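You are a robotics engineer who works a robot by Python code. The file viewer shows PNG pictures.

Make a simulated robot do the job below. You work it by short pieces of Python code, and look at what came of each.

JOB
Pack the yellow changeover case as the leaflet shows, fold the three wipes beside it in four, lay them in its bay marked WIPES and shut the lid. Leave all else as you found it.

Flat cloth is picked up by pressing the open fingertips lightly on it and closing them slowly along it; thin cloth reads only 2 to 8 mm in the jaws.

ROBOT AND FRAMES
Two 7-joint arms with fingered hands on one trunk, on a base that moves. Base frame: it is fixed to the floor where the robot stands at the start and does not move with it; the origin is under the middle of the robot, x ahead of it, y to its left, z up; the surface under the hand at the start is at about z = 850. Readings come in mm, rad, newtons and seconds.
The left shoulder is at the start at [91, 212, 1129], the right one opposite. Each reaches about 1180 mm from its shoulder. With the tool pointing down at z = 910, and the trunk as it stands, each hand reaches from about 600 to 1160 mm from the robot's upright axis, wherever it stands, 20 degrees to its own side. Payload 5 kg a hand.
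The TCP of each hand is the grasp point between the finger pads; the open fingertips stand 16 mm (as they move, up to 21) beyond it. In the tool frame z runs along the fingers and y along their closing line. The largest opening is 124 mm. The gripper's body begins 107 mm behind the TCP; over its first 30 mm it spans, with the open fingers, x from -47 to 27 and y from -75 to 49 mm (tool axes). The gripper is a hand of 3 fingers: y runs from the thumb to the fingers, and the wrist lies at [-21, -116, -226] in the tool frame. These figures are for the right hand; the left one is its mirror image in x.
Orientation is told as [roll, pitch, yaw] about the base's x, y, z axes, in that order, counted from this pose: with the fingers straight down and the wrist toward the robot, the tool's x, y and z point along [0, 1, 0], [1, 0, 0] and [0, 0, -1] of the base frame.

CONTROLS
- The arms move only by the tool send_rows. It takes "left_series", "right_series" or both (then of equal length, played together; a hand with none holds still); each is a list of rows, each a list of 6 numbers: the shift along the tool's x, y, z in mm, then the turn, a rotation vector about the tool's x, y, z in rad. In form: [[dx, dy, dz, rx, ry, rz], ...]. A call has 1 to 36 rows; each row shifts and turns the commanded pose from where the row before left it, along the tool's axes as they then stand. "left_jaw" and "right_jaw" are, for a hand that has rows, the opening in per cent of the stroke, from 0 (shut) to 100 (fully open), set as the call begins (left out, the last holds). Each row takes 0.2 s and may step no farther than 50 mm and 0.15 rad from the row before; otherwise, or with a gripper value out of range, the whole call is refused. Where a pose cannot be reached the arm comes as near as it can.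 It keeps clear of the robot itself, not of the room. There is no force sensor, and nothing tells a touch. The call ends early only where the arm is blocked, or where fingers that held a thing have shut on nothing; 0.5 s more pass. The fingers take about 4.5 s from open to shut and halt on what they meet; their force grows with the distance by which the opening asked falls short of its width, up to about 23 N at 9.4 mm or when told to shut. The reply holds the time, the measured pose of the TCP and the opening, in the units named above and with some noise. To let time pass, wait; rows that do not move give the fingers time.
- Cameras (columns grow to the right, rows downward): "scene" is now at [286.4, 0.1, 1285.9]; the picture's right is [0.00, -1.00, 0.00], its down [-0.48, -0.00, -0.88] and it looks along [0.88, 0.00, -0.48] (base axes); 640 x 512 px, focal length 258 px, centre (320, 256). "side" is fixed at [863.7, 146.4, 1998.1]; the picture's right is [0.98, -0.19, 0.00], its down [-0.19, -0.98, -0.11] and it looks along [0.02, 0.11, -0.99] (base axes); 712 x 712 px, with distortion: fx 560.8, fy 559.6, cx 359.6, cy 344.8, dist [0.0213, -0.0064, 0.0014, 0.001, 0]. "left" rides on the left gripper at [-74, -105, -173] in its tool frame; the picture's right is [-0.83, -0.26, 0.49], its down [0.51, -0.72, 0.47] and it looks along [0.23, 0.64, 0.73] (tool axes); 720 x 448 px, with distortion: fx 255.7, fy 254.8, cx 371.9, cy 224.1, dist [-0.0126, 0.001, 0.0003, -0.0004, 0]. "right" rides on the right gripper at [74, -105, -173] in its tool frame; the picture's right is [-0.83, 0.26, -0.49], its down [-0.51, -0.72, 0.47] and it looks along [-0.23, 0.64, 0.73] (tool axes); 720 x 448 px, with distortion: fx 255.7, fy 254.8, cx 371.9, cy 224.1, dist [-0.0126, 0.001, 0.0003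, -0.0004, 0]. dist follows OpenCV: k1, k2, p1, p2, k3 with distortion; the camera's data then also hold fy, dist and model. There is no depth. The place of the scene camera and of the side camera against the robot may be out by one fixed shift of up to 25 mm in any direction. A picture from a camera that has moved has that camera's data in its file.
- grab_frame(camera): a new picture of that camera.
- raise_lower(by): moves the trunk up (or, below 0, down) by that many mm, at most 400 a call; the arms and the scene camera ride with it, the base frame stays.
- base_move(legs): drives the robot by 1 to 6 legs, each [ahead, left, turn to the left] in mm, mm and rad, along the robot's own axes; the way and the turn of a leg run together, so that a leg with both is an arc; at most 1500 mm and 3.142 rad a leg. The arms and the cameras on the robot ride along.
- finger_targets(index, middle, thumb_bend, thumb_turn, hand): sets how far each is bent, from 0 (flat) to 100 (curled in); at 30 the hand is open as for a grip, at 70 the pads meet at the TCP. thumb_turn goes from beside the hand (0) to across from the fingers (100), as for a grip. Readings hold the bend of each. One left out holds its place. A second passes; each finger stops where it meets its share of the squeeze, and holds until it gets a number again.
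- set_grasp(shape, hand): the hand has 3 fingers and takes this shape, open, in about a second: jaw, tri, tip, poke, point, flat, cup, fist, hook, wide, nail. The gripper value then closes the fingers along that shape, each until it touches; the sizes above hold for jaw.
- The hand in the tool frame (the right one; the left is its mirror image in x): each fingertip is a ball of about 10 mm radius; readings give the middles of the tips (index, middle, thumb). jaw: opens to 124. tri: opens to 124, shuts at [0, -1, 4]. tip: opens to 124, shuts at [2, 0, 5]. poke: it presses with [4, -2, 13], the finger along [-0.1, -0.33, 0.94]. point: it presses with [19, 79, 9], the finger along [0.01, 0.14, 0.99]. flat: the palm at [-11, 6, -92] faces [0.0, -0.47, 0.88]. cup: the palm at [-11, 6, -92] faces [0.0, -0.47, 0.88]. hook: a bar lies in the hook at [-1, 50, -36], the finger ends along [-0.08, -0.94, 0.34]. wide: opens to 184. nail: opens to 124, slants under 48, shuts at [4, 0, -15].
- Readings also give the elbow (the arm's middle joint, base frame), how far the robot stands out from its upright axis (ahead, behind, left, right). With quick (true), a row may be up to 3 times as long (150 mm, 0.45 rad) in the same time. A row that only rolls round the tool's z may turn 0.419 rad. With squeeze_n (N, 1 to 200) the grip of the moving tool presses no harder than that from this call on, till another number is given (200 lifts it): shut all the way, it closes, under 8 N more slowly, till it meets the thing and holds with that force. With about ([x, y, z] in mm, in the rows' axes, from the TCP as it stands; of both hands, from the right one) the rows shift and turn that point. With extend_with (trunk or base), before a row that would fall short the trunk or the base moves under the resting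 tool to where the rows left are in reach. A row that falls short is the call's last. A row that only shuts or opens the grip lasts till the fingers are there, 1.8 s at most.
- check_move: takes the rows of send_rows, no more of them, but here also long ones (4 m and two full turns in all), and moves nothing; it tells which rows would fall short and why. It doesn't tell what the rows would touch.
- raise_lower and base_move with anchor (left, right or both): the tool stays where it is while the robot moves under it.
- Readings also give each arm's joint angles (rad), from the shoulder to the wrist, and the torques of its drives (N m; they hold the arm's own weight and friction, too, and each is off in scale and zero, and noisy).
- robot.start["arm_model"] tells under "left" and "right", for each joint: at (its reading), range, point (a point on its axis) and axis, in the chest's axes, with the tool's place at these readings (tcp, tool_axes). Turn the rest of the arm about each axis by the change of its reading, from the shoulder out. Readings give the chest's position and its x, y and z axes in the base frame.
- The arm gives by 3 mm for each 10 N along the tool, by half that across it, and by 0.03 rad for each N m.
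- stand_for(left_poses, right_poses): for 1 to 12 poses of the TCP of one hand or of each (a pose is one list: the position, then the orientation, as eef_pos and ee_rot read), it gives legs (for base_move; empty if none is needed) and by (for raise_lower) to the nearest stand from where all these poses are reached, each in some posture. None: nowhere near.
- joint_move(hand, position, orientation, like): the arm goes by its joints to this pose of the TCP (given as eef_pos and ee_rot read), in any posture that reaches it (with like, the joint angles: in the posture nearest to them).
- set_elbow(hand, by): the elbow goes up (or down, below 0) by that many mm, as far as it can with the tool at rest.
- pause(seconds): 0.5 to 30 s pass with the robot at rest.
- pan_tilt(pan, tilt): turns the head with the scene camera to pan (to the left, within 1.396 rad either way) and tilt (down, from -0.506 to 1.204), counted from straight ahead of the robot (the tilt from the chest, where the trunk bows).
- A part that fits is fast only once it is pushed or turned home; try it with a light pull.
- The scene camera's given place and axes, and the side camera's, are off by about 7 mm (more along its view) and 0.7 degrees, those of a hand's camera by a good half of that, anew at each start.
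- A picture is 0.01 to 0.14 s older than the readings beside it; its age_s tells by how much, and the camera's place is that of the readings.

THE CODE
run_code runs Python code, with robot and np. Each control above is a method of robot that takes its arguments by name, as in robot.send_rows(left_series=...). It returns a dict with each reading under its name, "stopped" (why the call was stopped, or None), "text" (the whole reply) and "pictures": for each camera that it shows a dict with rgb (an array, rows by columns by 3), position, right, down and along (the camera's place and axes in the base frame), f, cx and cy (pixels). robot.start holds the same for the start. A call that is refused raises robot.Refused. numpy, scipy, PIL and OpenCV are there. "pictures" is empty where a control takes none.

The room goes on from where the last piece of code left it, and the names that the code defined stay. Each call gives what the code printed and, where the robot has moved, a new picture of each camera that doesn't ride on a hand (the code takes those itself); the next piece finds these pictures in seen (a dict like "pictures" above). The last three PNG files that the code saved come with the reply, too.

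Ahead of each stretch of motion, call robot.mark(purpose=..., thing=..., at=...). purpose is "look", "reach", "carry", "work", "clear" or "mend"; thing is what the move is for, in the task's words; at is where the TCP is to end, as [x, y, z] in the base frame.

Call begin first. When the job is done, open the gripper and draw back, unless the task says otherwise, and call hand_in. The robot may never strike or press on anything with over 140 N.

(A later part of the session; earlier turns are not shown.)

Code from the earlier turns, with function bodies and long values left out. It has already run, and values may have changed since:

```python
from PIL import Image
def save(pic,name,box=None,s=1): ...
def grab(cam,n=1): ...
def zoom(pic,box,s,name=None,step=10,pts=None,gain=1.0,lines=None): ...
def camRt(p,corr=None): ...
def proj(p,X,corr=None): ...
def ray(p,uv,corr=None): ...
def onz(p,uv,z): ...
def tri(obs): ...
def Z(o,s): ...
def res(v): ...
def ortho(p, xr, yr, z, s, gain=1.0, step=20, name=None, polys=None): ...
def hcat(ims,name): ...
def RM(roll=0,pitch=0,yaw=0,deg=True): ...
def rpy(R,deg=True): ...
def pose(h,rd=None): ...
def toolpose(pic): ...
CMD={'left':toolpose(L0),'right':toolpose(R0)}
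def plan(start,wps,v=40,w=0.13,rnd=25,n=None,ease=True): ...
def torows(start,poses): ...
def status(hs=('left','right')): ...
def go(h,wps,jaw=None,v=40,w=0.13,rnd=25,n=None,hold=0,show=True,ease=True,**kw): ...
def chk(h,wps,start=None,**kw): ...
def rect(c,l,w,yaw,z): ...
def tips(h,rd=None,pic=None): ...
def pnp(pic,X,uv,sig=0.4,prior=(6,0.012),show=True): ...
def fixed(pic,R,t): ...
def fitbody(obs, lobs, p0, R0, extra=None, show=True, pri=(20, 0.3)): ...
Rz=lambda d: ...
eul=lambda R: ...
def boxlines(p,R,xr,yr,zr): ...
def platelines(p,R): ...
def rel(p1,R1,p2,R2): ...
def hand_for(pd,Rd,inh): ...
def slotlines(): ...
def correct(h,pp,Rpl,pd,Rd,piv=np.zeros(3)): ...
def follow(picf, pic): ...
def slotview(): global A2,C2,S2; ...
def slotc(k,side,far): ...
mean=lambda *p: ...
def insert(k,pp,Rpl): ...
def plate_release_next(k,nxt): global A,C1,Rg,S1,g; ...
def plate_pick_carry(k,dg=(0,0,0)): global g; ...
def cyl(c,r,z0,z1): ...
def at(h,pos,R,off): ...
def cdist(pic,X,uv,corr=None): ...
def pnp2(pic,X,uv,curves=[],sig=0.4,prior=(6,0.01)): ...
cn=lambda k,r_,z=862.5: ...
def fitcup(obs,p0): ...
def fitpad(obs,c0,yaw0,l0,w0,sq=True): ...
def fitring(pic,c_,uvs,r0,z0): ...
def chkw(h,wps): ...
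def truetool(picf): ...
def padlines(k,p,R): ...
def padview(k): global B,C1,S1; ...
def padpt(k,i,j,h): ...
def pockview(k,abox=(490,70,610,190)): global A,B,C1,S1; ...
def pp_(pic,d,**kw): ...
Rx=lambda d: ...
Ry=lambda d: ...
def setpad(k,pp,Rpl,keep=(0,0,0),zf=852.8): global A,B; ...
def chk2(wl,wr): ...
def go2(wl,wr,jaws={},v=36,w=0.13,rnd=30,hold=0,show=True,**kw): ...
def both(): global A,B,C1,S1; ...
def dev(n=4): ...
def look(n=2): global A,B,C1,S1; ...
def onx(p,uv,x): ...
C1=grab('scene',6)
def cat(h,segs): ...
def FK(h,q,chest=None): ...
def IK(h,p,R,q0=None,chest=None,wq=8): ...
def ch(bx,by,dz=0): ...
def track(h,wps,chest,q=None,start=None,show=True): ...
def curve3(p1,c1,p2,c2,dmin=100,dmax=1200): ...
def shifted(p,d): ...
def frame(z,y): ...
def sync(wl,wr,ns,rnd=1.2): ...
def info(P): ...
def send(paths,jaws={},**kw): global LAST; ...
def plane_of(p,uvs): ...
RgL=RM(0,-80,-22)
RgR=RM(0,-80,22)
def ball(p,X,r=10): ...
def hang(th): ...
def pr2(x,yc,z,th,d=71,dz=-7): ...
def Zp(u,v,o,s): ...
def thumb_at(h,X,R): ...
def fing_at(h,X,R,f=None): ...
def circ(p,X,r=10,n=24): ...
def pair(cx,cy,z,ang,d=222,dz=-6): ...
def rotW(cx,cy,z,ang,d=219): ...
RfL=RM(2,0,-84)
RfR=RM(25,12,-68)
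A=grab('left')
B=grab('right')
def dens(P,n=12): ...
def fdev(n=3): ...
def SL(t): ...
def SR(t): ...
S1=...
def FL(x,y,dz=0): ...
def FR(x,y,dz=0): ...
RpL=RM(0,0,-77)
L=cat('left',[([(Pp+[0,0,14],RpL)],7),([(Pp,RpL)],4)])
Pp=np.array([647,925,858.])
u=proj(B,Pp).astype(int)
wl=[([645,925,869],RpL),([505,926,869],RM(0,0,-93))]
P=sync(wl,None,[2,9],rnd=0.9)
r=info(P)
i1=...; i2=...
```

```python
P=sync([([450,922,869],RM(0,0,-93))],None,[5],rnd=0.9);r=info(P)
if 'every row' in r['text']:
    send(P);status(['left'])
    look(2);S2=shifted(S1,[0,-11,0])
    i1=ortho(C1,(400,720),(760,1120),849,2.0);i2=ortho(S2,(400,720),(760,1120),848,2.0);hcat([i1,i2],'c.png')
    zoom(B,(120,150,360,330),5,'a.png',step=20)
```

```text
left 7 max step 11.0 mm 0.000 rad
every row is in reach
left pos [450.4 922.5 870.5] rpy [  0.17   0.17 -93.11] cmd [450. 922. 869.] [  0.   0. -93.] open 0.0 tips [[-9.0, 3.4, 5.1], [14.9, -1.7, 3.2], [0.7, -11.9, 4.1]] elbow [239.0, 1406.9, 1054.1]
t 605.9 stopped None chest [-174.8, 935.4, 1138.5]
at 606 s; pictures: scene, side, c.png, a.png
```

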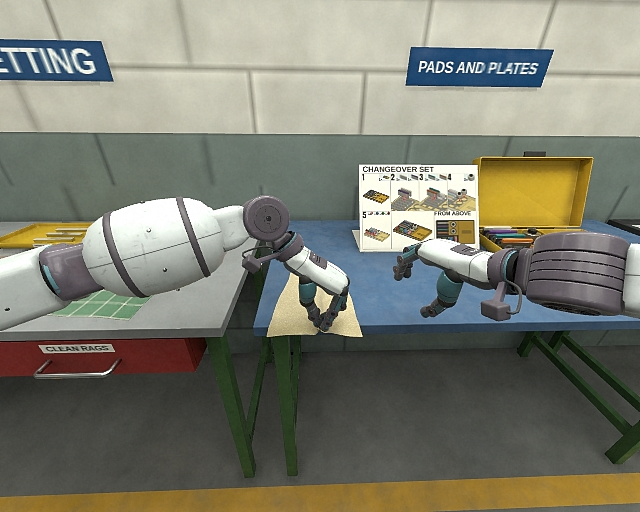

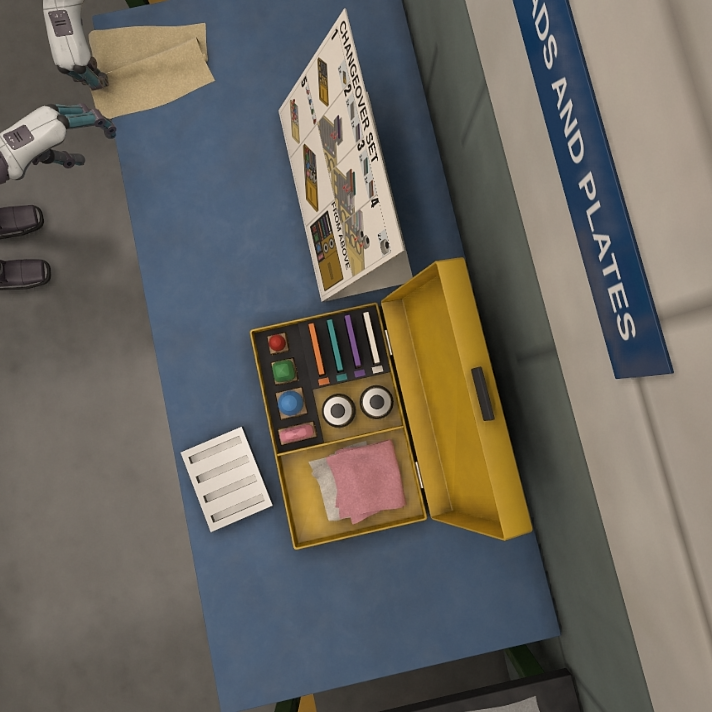

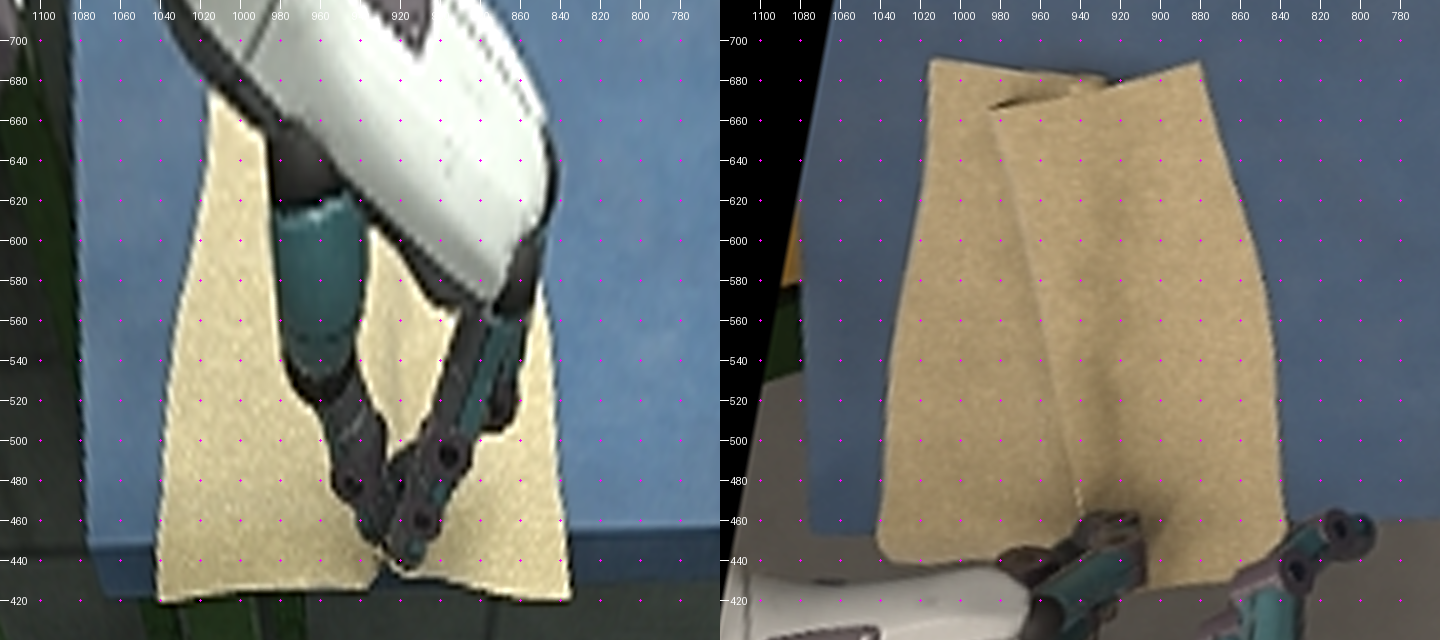

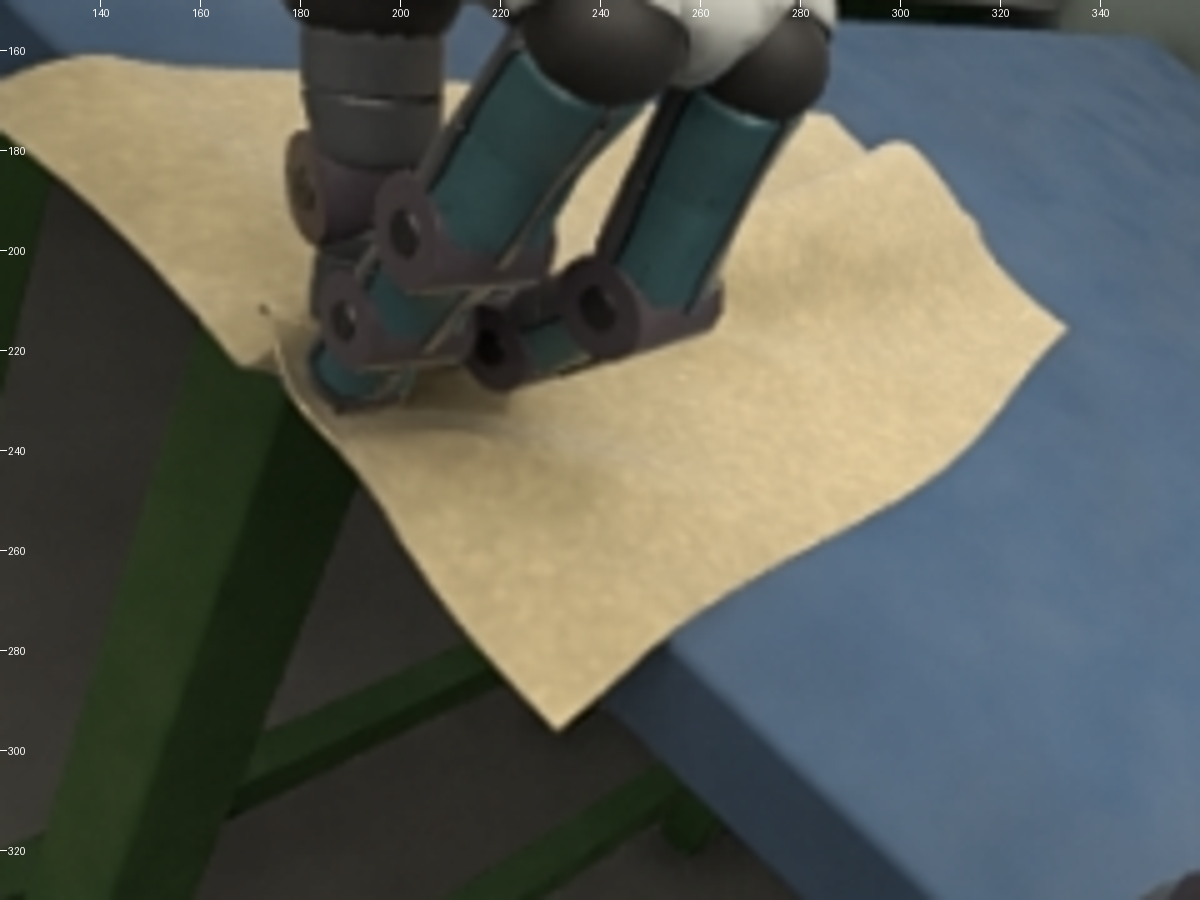

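```python
robot.mark(purpose='clear',thing='beige wipe',at=[445,930,915])
PgL=np.array([440,1027,847.]);PgR=np.array([445,852,850.])
wl=[([448,924,905],RM(0,0,-92)),([438,1040,930],RM(0,-40,-35)),(PgL-RgL[:,2]*34,RgL)]
wr=[([446,745,948],RM(0,-27,24)),([425,800,915],RM(0,-52,24)),(PgR-RgR[:,2]*38,RgR)]
P=sync(wl,wr,[2,10,7])
for h in P: P[h]=[CMD[h]]*5+P[h]
r=info(P)
if 'every row' in r['text']:
    send({h:P[h][:9] for h in P},{'left':55,'right':55})
    robot.mark(purpose='reach',thing='beige wipe, near corners',at=((PgL+PgR)/2).tolist())
    send({h:P[h][9:] for h in P});status()
    look(3);S2=shifted(S1,[0,-11,0])
    i1=ortho(C1,(400,720),(760,1120),849,2.0);i2=ortho(S2,(400,720),(760,1120),848,2.0);hcat([i1,i2],'c.png')
    hcat([Image.fromarray(A['rgb']),Image.fromarray(B['rgb'])],'a.png')
    hcat([zoom(A,(320,200,500,350),4,step=20,gain=1.3),zoom(B,(240,200,420,350),4,step=20,gain=1.3)],'b.png')
```

```text
left 27 max step 14.1 mm 0.120 rad
right 27 max step 10.2 mm 0.070 rad
dist [203, 203, 203, 203, 203, 201, 195, 188, 188, 192, 197, 202, 207, 213, 219, 224, 230, 236, 236, 232, 227, 221, 216, 210, 205, 202, 201]
every row is in reach
left pos [ 409.7 1039.9  853.7] rpy [ -0.92 -79.93 -21.08] cmd [ 408.95 1039.54  852.9 ] [  0. -80. -22.] open 67.5 tips [[-7.6, 44.5, 4.7], [16.2, 42.8, 4.9], [0.1, -44.9, 3.7]] elbow [-153.9, 1421.0, 734.2]
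right pos [411.5 839.4 857. ] rpy [ -0.11 -79.81  22.  ] cmd [410.3  837.98 856.6 ] [  0. -80.  22.] open 68.0 tips [[7.8, 44.5, 5.1], [-16.0, 43.2, 4.5], [-0.3, -44.9, 4.7]] elbow [67.9, 339.0, 951.0]
t 613.1 stopped None chest [-174.7, 935.4, 1138.5]
at 613 s; pictures: scene, side, c.png, a.png, b.png
```

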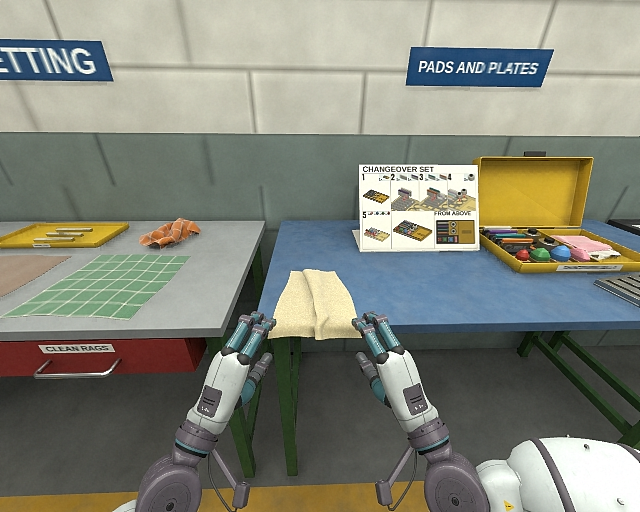

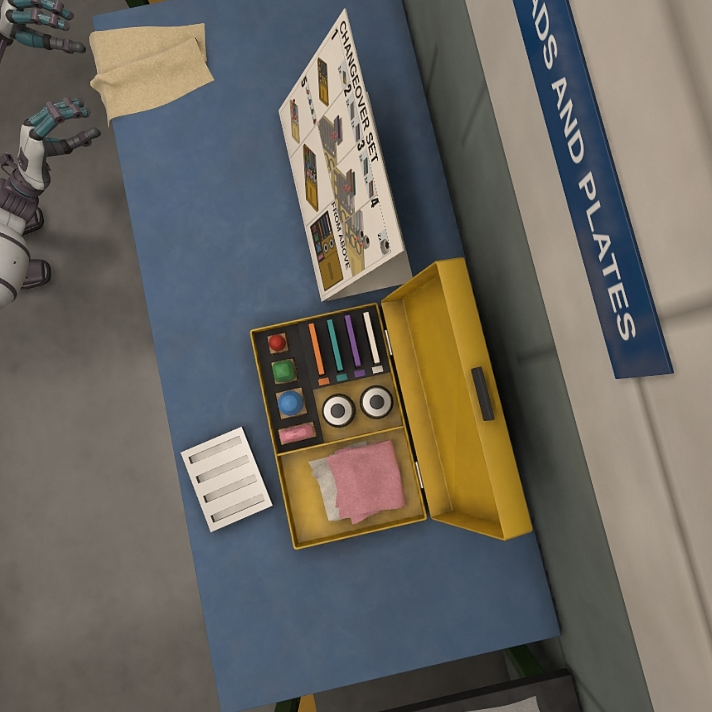

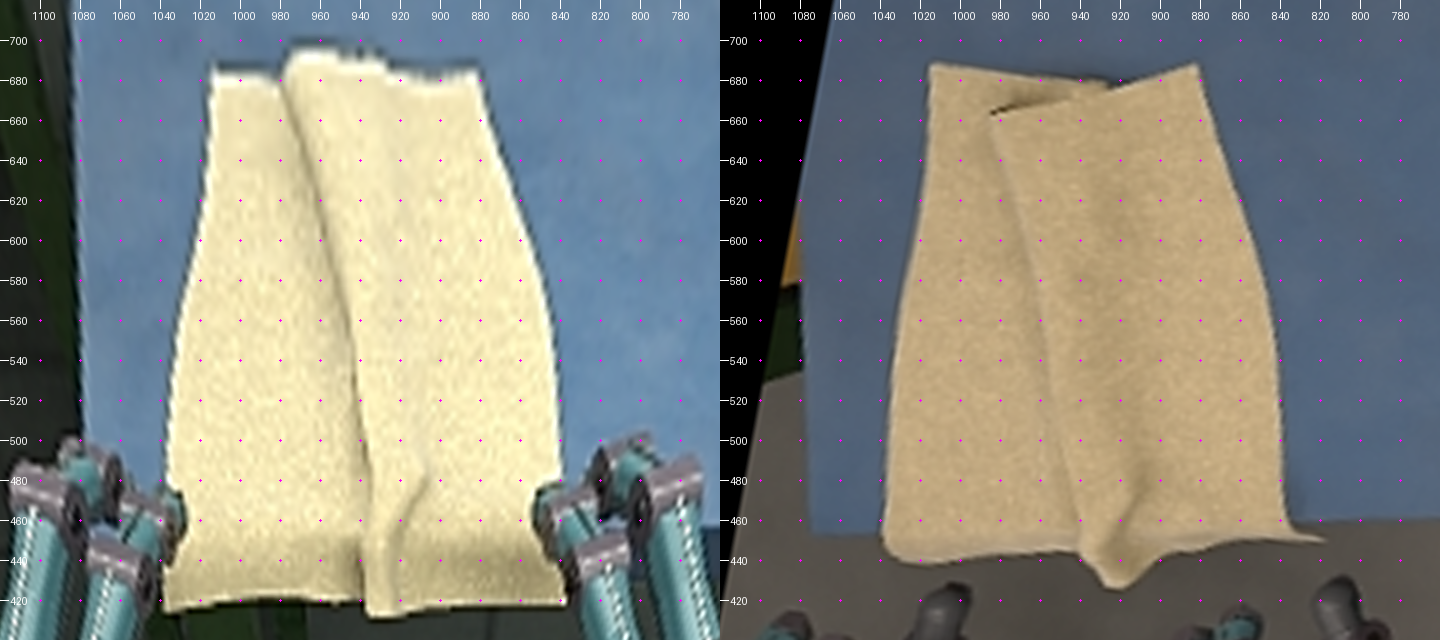

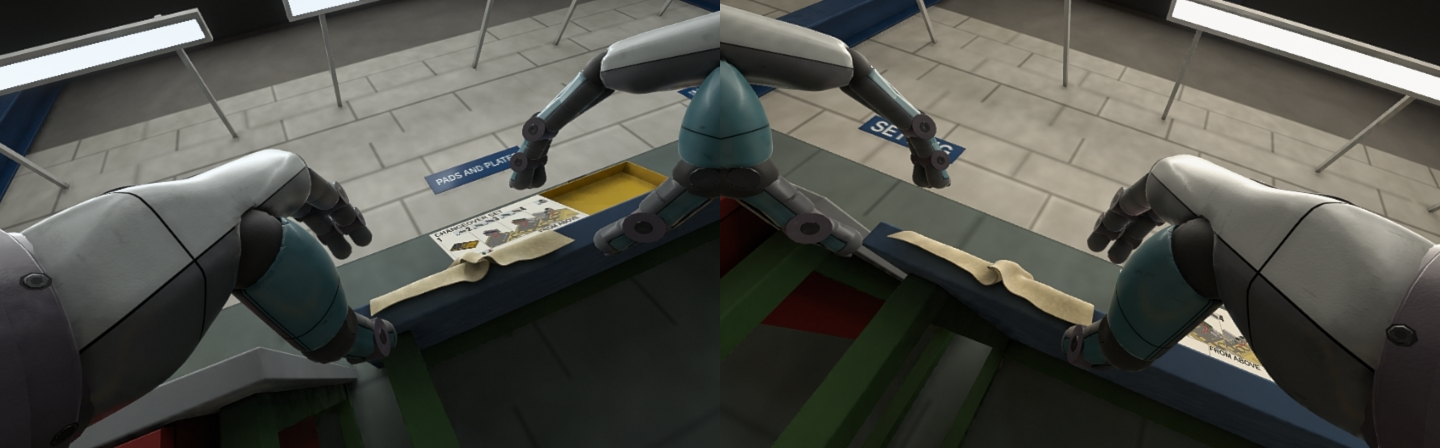

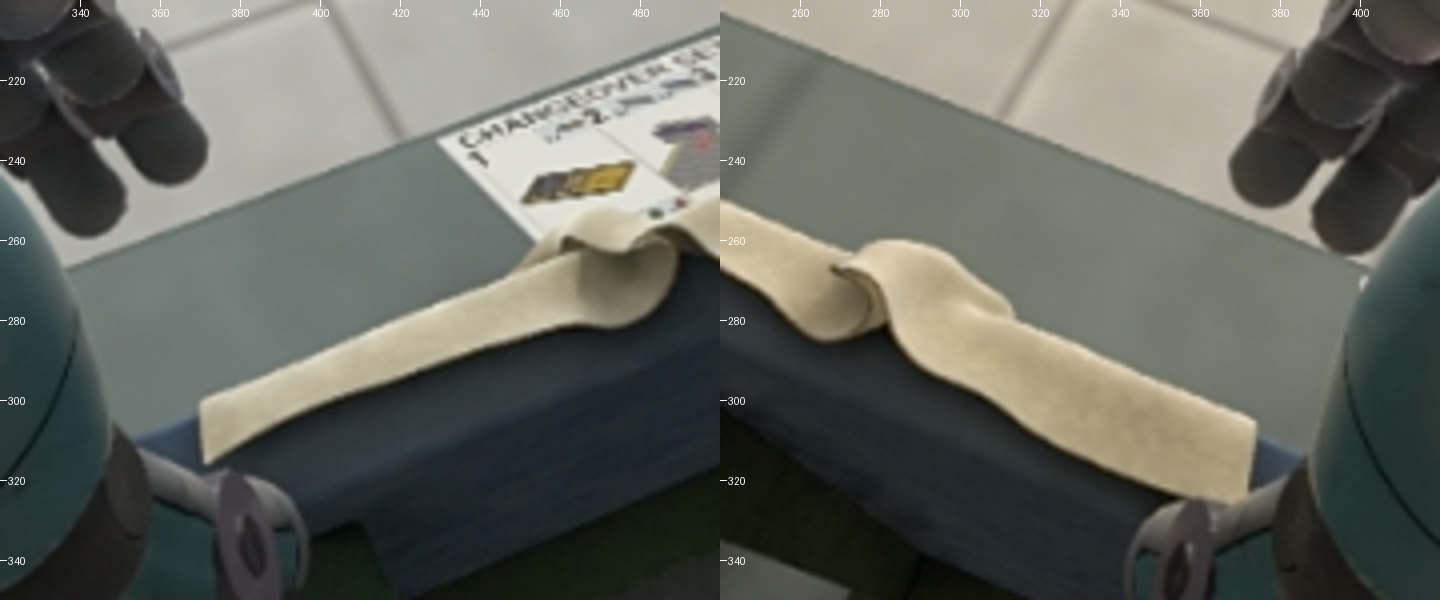

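```python
uCl=proj(C1,np.array([413.,1038,849]));uCr=proj(C1,np.array([416.,837,849]));uSr=proj(S2,np.array([450.,818,848]))
print('L A+B',tri([(A,(371,316)),(B,(167,236))]),'A+scene',tri([(A,(371,316)),(C1,uCl)]))
print('R A+B',tri([(A,(574,240)),(B,(371,326))]),'B+side',tri([(B,(371,326)),(S2,uSr)]),'scene+side',tri([(C1,uCr),(S2,uSr)]),'B+scene',tri([(B,(371,326)),(C1,uCr)]))
for x in (438,444,450):
    print(x,'A',[onx(A,u,x).round(0).tolist() for u in [(371,316),(385,307),(400,300.5)]],'B',[onx(B,u,x).round(0).tolist() for u in [(371,326),(355,323),(340,317.5)]])
print('top edge',onx(A,(362,307),454),onx(B,(380,311.5),459.5),'bottom',onx(A,(420,316),454.5),onx(B,(310,315),459))
tl=tips('left',pic=A);tr=tips('right',pic=B);print(tl,tr)
S1=grab('side',6);S2=shifted(S1,[0,-11,0])
edge=proj(S2,np.array([[461+(760-y)*0.0255,y,847.] for y in np.linspace(700,1075,10)]))
i1=zoom(S1,(45,0,125,75),9,step=10,gain=1.4,lines=[circ(S2,x+[0,-3,4]) for x in tl]+[edge])
i2=zoom(S1,(55,85,135,160),9,step=10,gain=1.4,lines=[circ(S2,x+[0,0,-4]) for x in tr]+[edge])
hcat([i1,i2],'a.png')
```

```text
L A+B [ 452.3  1049.78  835.69] A+scene [ 433.81 1048.2   827.73]
R A+B [455.15 830.33 830.51] B+side [444.03 830.27 831.87] scene+side [440.84 831.86 823.33] B+scene [434.03 831.18 830.17]
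438 A [[438.0, 1049.0, 829.0], [438.0, 1035.0, 831.0], [438.0, 1020.0, 832.0]] B [[438.0, 831.0, 831.0], [438.0, 844.0, 828.0], [438.0, 858.0, 828.0]]
444 A [[444.0, 1049.0, 830.0], [444.0, 1035.0, 833.0], [444.0, 1020.0, 833.0]] B [[444.0, 831.0, 832.0], [444.0, 845.0, 829.0], [444.0, 859.0, 829.0]]
450 A [[450.0, 1049.0, 831.0], [450.0, 1034.0, 834.0], [450.0, 1019.0, 834.0]] B [[450.0, 830.0, 833.0], [450.0, 845.0, 830.0], [450.0, 859.0, 830.0]]
top edge [ 454.   1054.67  843.01] [459.5  826.58 850.37] bottom [ 454.5  1007.47  815.74] [459.   886.41 823.71]
[[ 418.95 1027.54  895.77]
 [ 427.78 1049.63  894.07]
 [ 406.34 1040.97  807.94]] [[421.19 851.15 900.04]
 [429.28 828.76 898.82]
 [409.14 837.8  812.1 ]]
at 613 s; pictures: a.png
```

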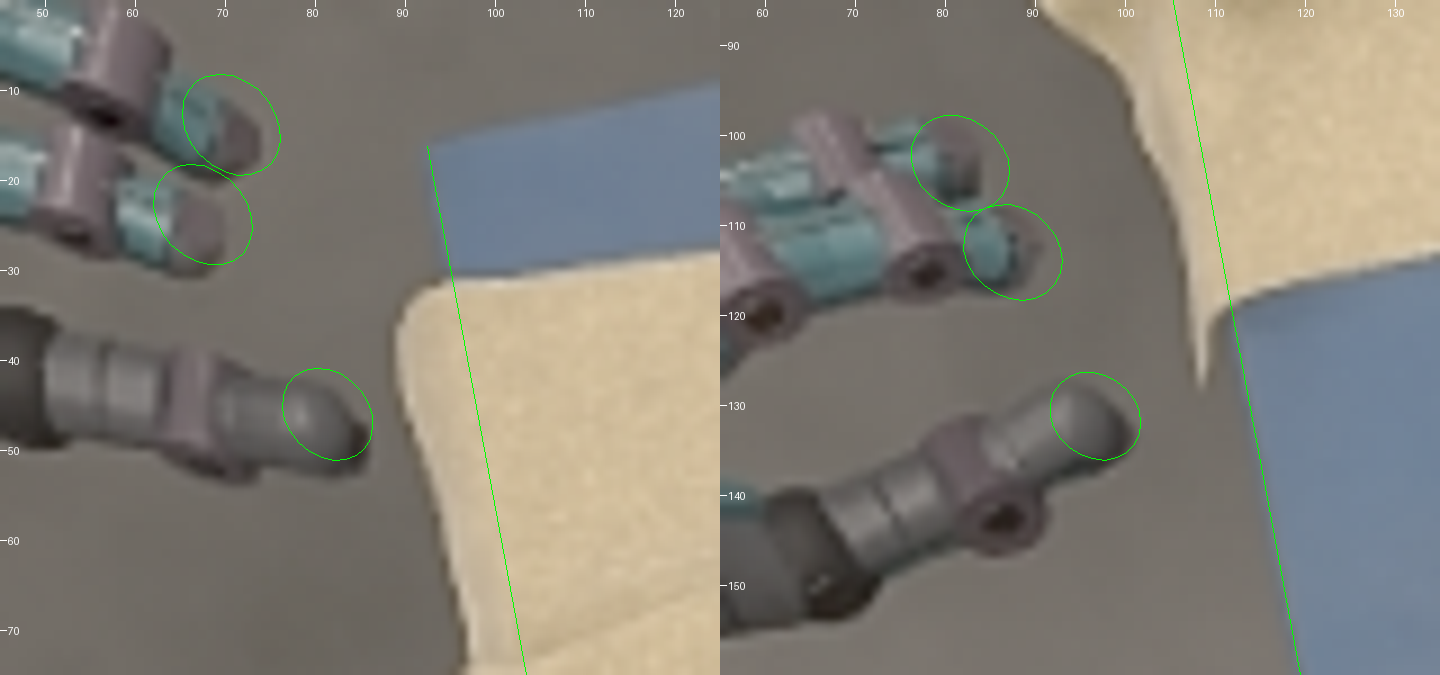

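```python
P=sync([([441,1030,846],RgL)],[([446.5,849,850],RgR)],[3],rnd=0.8)
send(P)
A=grab('left');B=grab('right');print(toolpose(A)[0],toolpose(B)[0])
i1=zoom(A,(320,220,500,360),4,step=20,gain=1.4);i2=zoom(B,(240,220,420,360),4,step=20,gain=1.4);hcat([i1,i2],'a.png')
def lin(h,segs):
    st=np.array(CMD[h][0]);R=CMD[h][1];out=[]
    for p,n in segs:
        p=st if p is None else np.array(p,float)
        out+=[(st+(p-st)*(i+1)/n,R) for i in range(n)];st=p
    return out
L=lin('left',[([440.5,1030,846],3),([438,1030,847],4),([436.5,1030,849],4),(None,3)])
Rr_=lin('right',[([446,849,850],3),([443,849,852],4),([440.5,849,855],4),(None,3)])
send({'left':L,'right':Rr_},{'left':0,'right':0});status();print(dev(2))
look(1)
i1=zoom(A,(320,220,500,360),4,step=20,gain=1.4);i2=zoom(B,(240,220,420,360),4,step=20,gain=1.4);hcat([i1,i2],'b.png')
i1=zoom(S1,(55,0,135,75),9,step=10,gain=1.3);i2=zoom(S1,(65,80,145,155),9,step=10,gain=1.3);hcat([i1,i2],'c.png')
```

```text
[ 442.44 1029.81  845.81] [447.87 849.91 850.36]
left pos [ 437.6 1030.1  848.9] rpy [ -0.69 -79.87 -21.2 ] cmd [ 436.5 1030.   849. ] [  0. -80. -22.] open 0.0 tips [[-9.2, 4.0, 5.2], [16.4, 4.7, 4.3], [1.1, -9.2, 4.6]] elbow [-128.9, 1408.0, 726.0]
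right pos [441.9 850.5 855.7] rpy [ -0.8  -79.98  22.69] cmd [440.5 849.  855. ] [  0. -80.  22.] open 0.0 tips [[8.5, 5.5, 5.5], [-15.2, 6.1, 4.3], [-2.3, -10.0, 3.4]] elbow [86.1, 352.9, 945.9]
t 620.5 stopped None chest [-174.8, 935.4, 1138.7]
{'left': array([ 1.73, -0.13, -0.9 ]), 'right': array([2.  , 0.88, 0.42])}
at 621 s; pictures: scene, side, a.png, b.png, c.png
```

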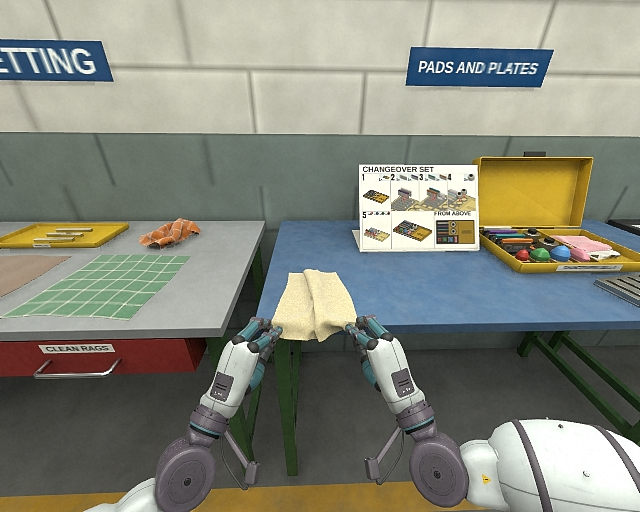

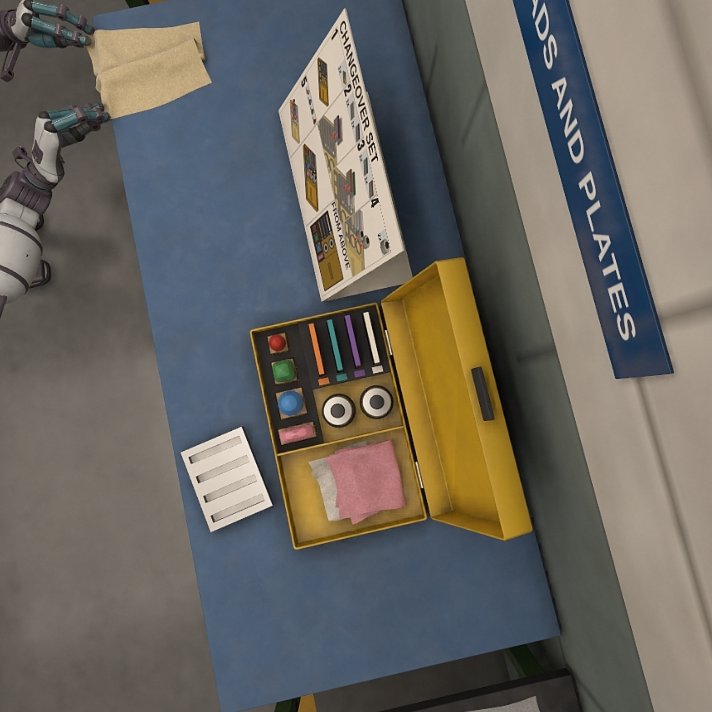

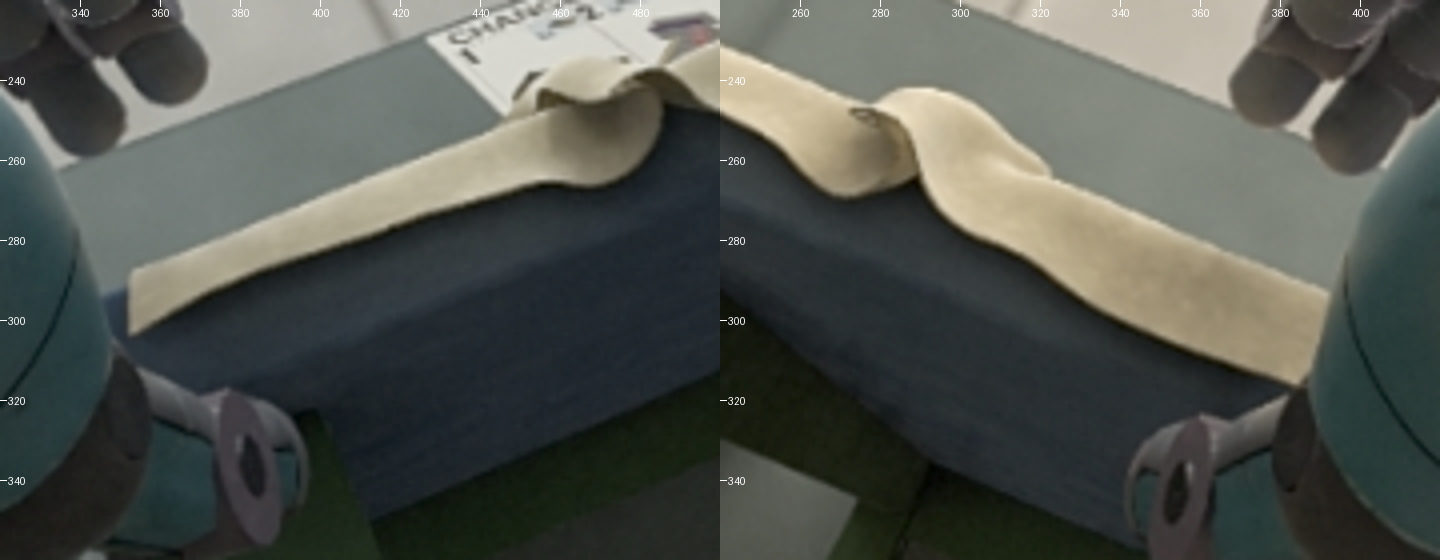

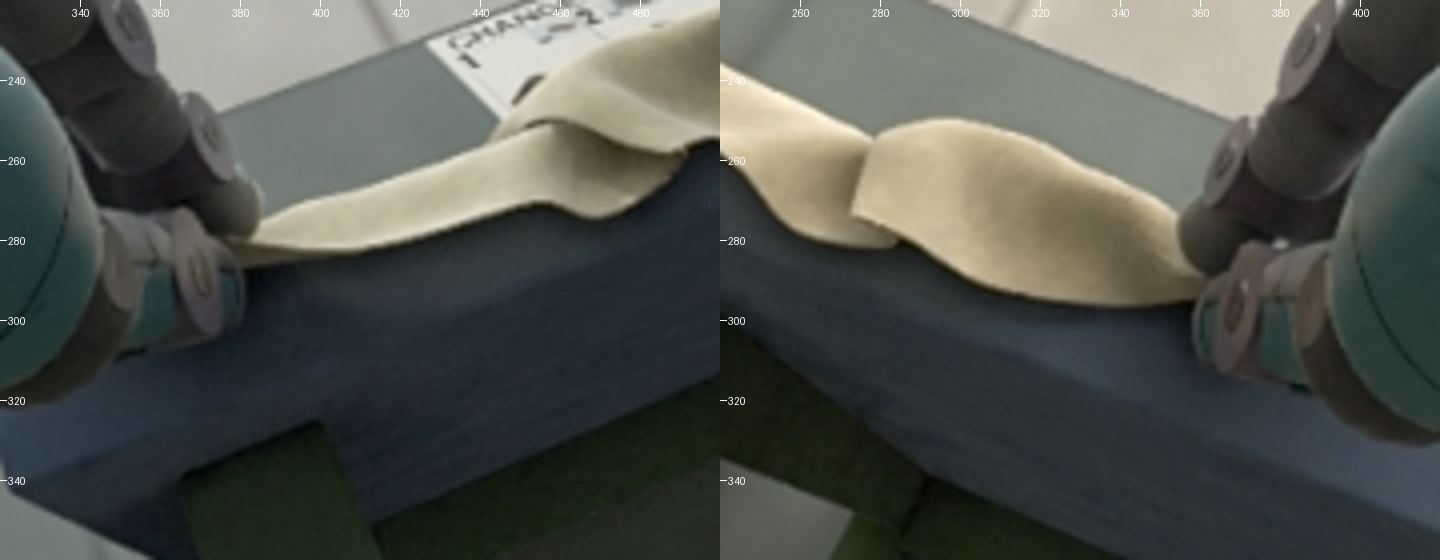

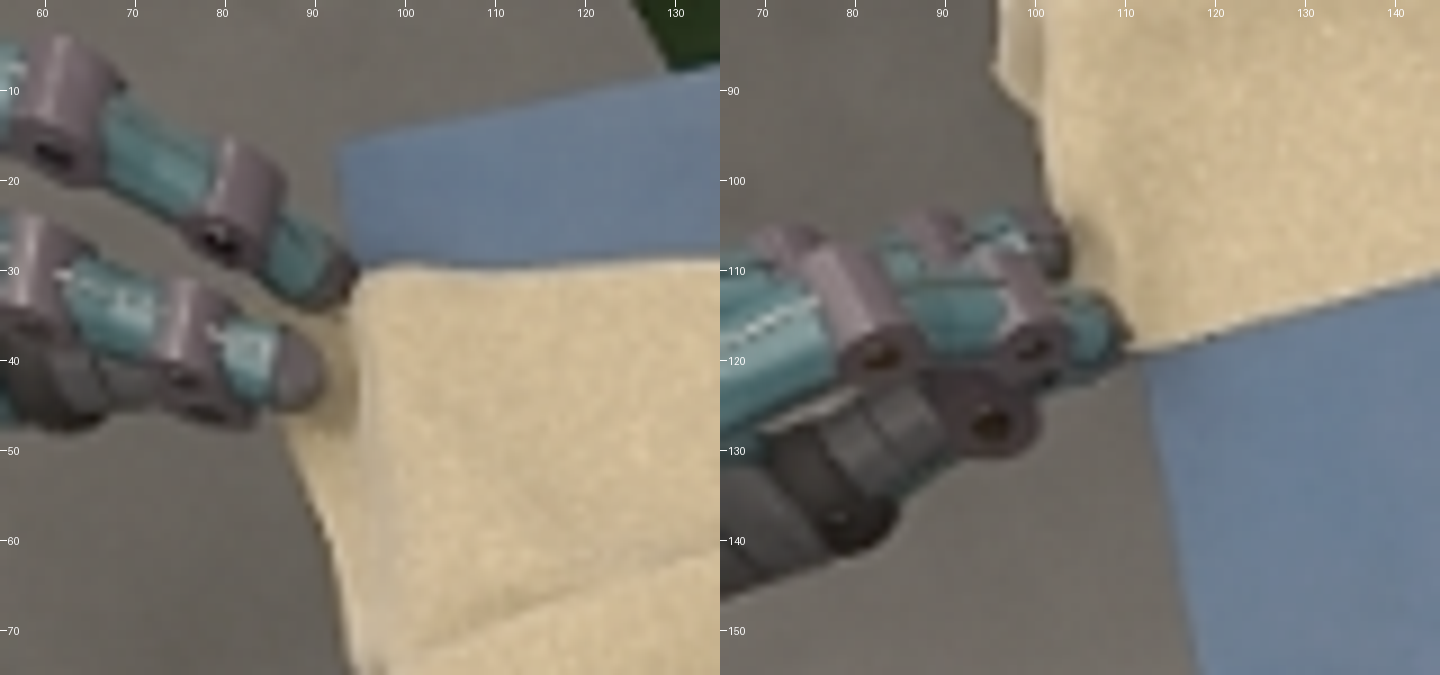

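```python
robot.mark(purpose='work',thing='beige wipe, first fold',at=[556,936,1140])
Q=[pr2(438,939,895,8,d=196,dz=-6),pr2(505,938,1035,45,d=214,dz=-6)]
a,b=pair(556,936,1140,2,216);Q.append(((a,RM(-20,-8,-8)),(b,RM(22,-8,2))))
P=sync([a for a,b in Q],[b for a,b in Q],[4,7,6]);r=info(P)
if 'every row' in r['text']:
    send(P);status()
    look(1)
    hcat([Image.fromarray(A['rgb']),Image.fromarray(B['rgb'])],'a.png')
    zoom(C1,(230,130,410,330),4.5,'c.png',step=20)
```

```text
left 20 max step 22.2 mm 0.092 rad
right 20 max step 22.2 mm 0.092 rad
dist [181, 184, 187, 191, 194, 197, 200, 202, 205, 207, 210, 212, 213, 214, 214, 215, 215, 215, 216, 216]
every row is in reach
left pos [ 560.  1045.1 1134.7] rpy [-20.17  -7.91  -7.91] cmd [ 559.77 1043.93 1134.  ] [-20.  -8.  -8.] open 0.0 tips [[-10.6, 2.5, 4.9], [14.7, 4.4, 5.1], [1.1, -9.2, 4.6]] elbow [211.0, 1446.8, 1064.0]
right pos [ 553.1  829.4 1140.9] rpy [21.89 -7.79  2.12] cmd [ 552.23  828.07 1140.  ] [22. -8.  2.] open 0.0 tips [[8.8, -3.0, 2.8], [-15.7, 8.2, 5.9], [-4.7, -5.0, 2.6]] elbow [149.8, 374.9, 1243.0]
t 625.8 stopped None chest [-174.7, 935.4, 1138.3]
at 629 s; pictures: scene, side, a.png, c.png
```

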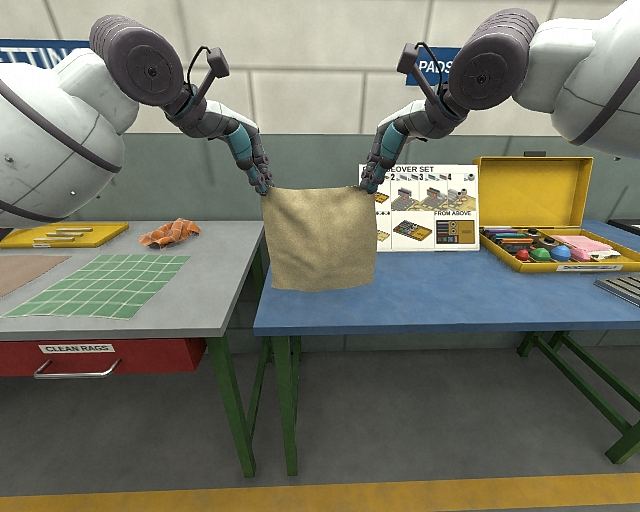

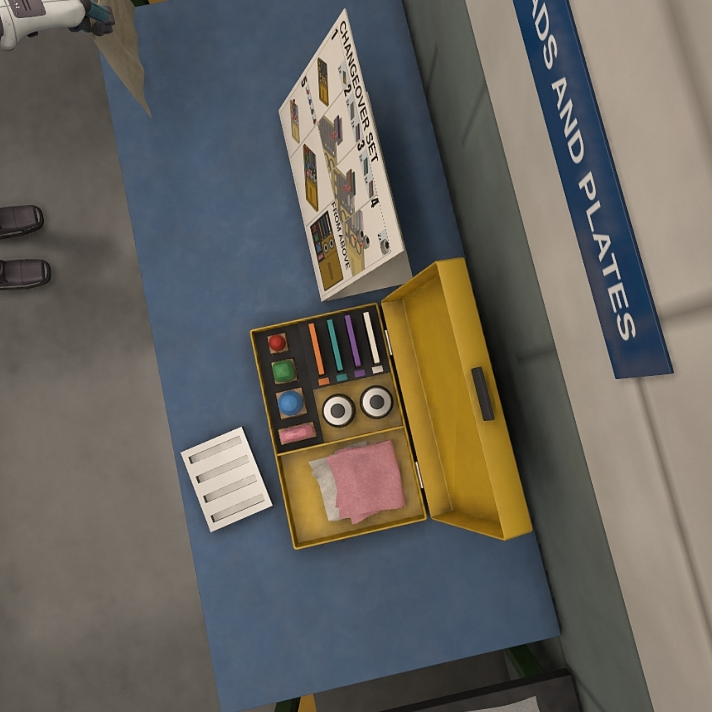

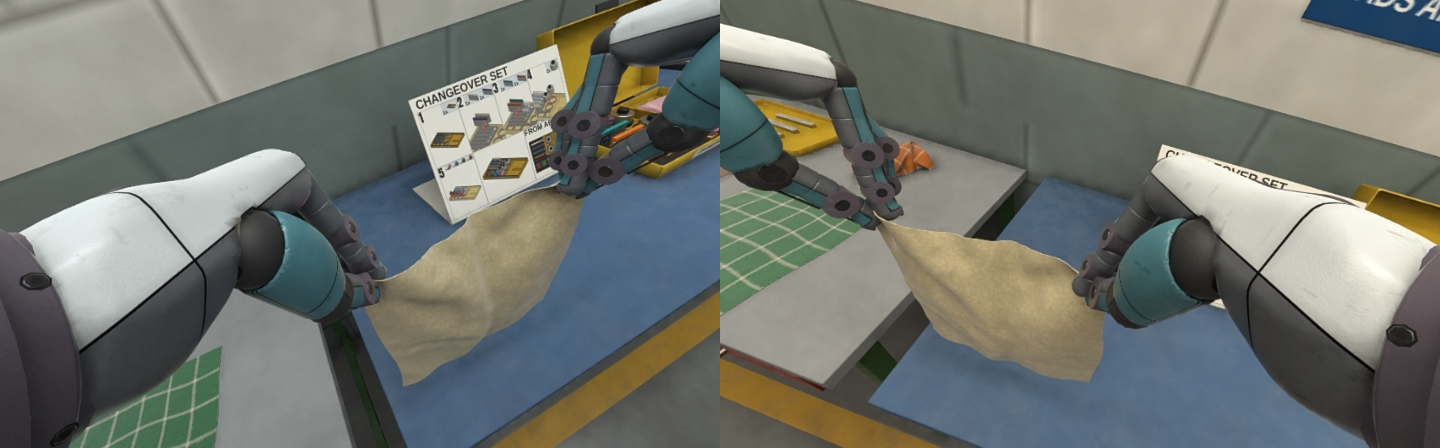

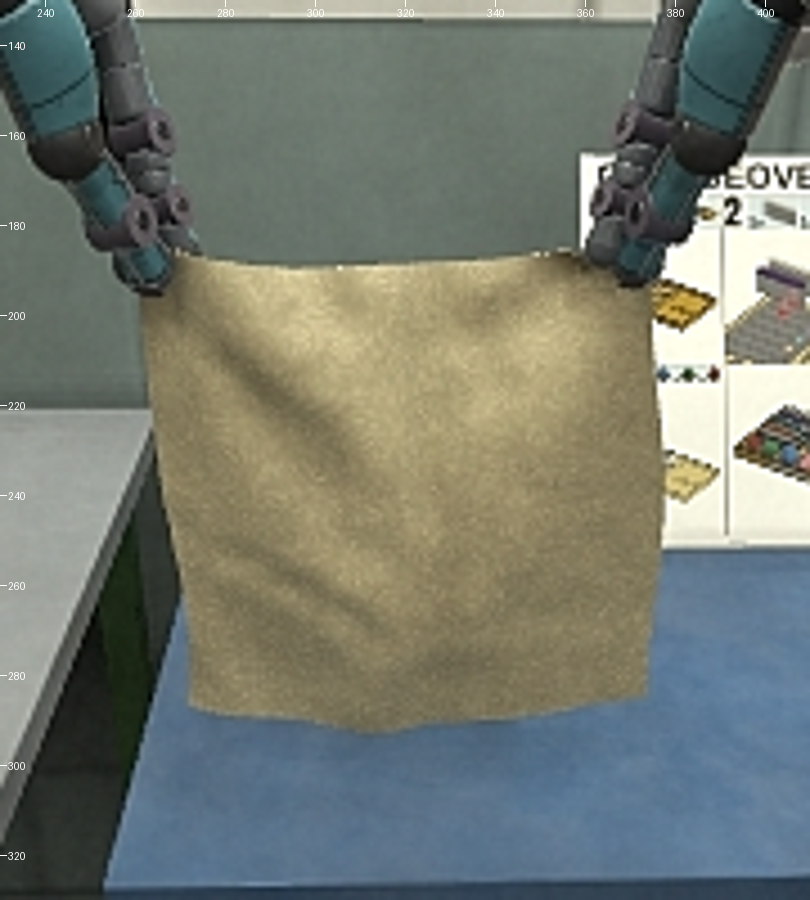

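```python
Ws=[rotW(558,916,1142,24,226),rotW(558,890,1142,46,226),rotW(558,861,1138,68,226),rotW(557,831,1130,90,226)]
Ws[-1]=((Ws[-1][0][0],RfL),(Ws[-1][1][0],RfR))
P=sync([w[0] for w in Ws],[w[1] for w in Ws],[4,4,4,5]);r=info(P)
robot.mark(purpose='work',thing='beige wipe, first fold',at=[557,831,1128])
if 'every row' in r['text']:
    send(P);status()
    look(2);S2=shifted(S1,[0,-11,0])
    hcat([zoom(A,(360,140,720,360),2,step=20,gain=1.3),zoom(B,(200,140,440,380),2.5,step=20,gain=1.3)],'a.png')
    i1=zoom(C1,(300,150,440,350),4,step=20);i2=zoom(S1,(10,0,230,200),4,step=20);hcat([i1,i2],'c.png')
```

```text
left 20 max step 17.3 mm 0.089 rad
right 20 max step 10.7 mm 0.086 rad
dist [215, 215, 216, 219, 222, 223, 222, 222, 223, 223, 222, 222, 223, 223, 222, 221, 222, 223, 225, 226]
every row is in reach
left pos [ 670.9  832.4 1125.3] rpy [  2.06  -0.17 -84.  ] cmd [ 670.  831. 1124.] [  2.   0. -84.] open 0.0 tips [[-10.3, 3.8, 5.1], [16.0, 3.8, 4.7], [1.1, -8.4, 4.0]] elbow [321.0, 1147.1, 1166.3]
right pos [ 444.5  832.1 1130.8] rpy [ 25.21  11.92 -67.61] cmd [ 444.  831. 1130.] [ 25.  12. -68.] open 0.0 tips [[8.0, -4.1, 2.2], [-15.7, 8.2, 5.9], [-6.5, -4.7, 3.3]] elbow [183.0, 434.1, 1300.1]
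t 636.5 stopped None chest [-174.8, 935.3, 1138.8]
at 642 s; pictures: scene, side, a.png, c.png
```

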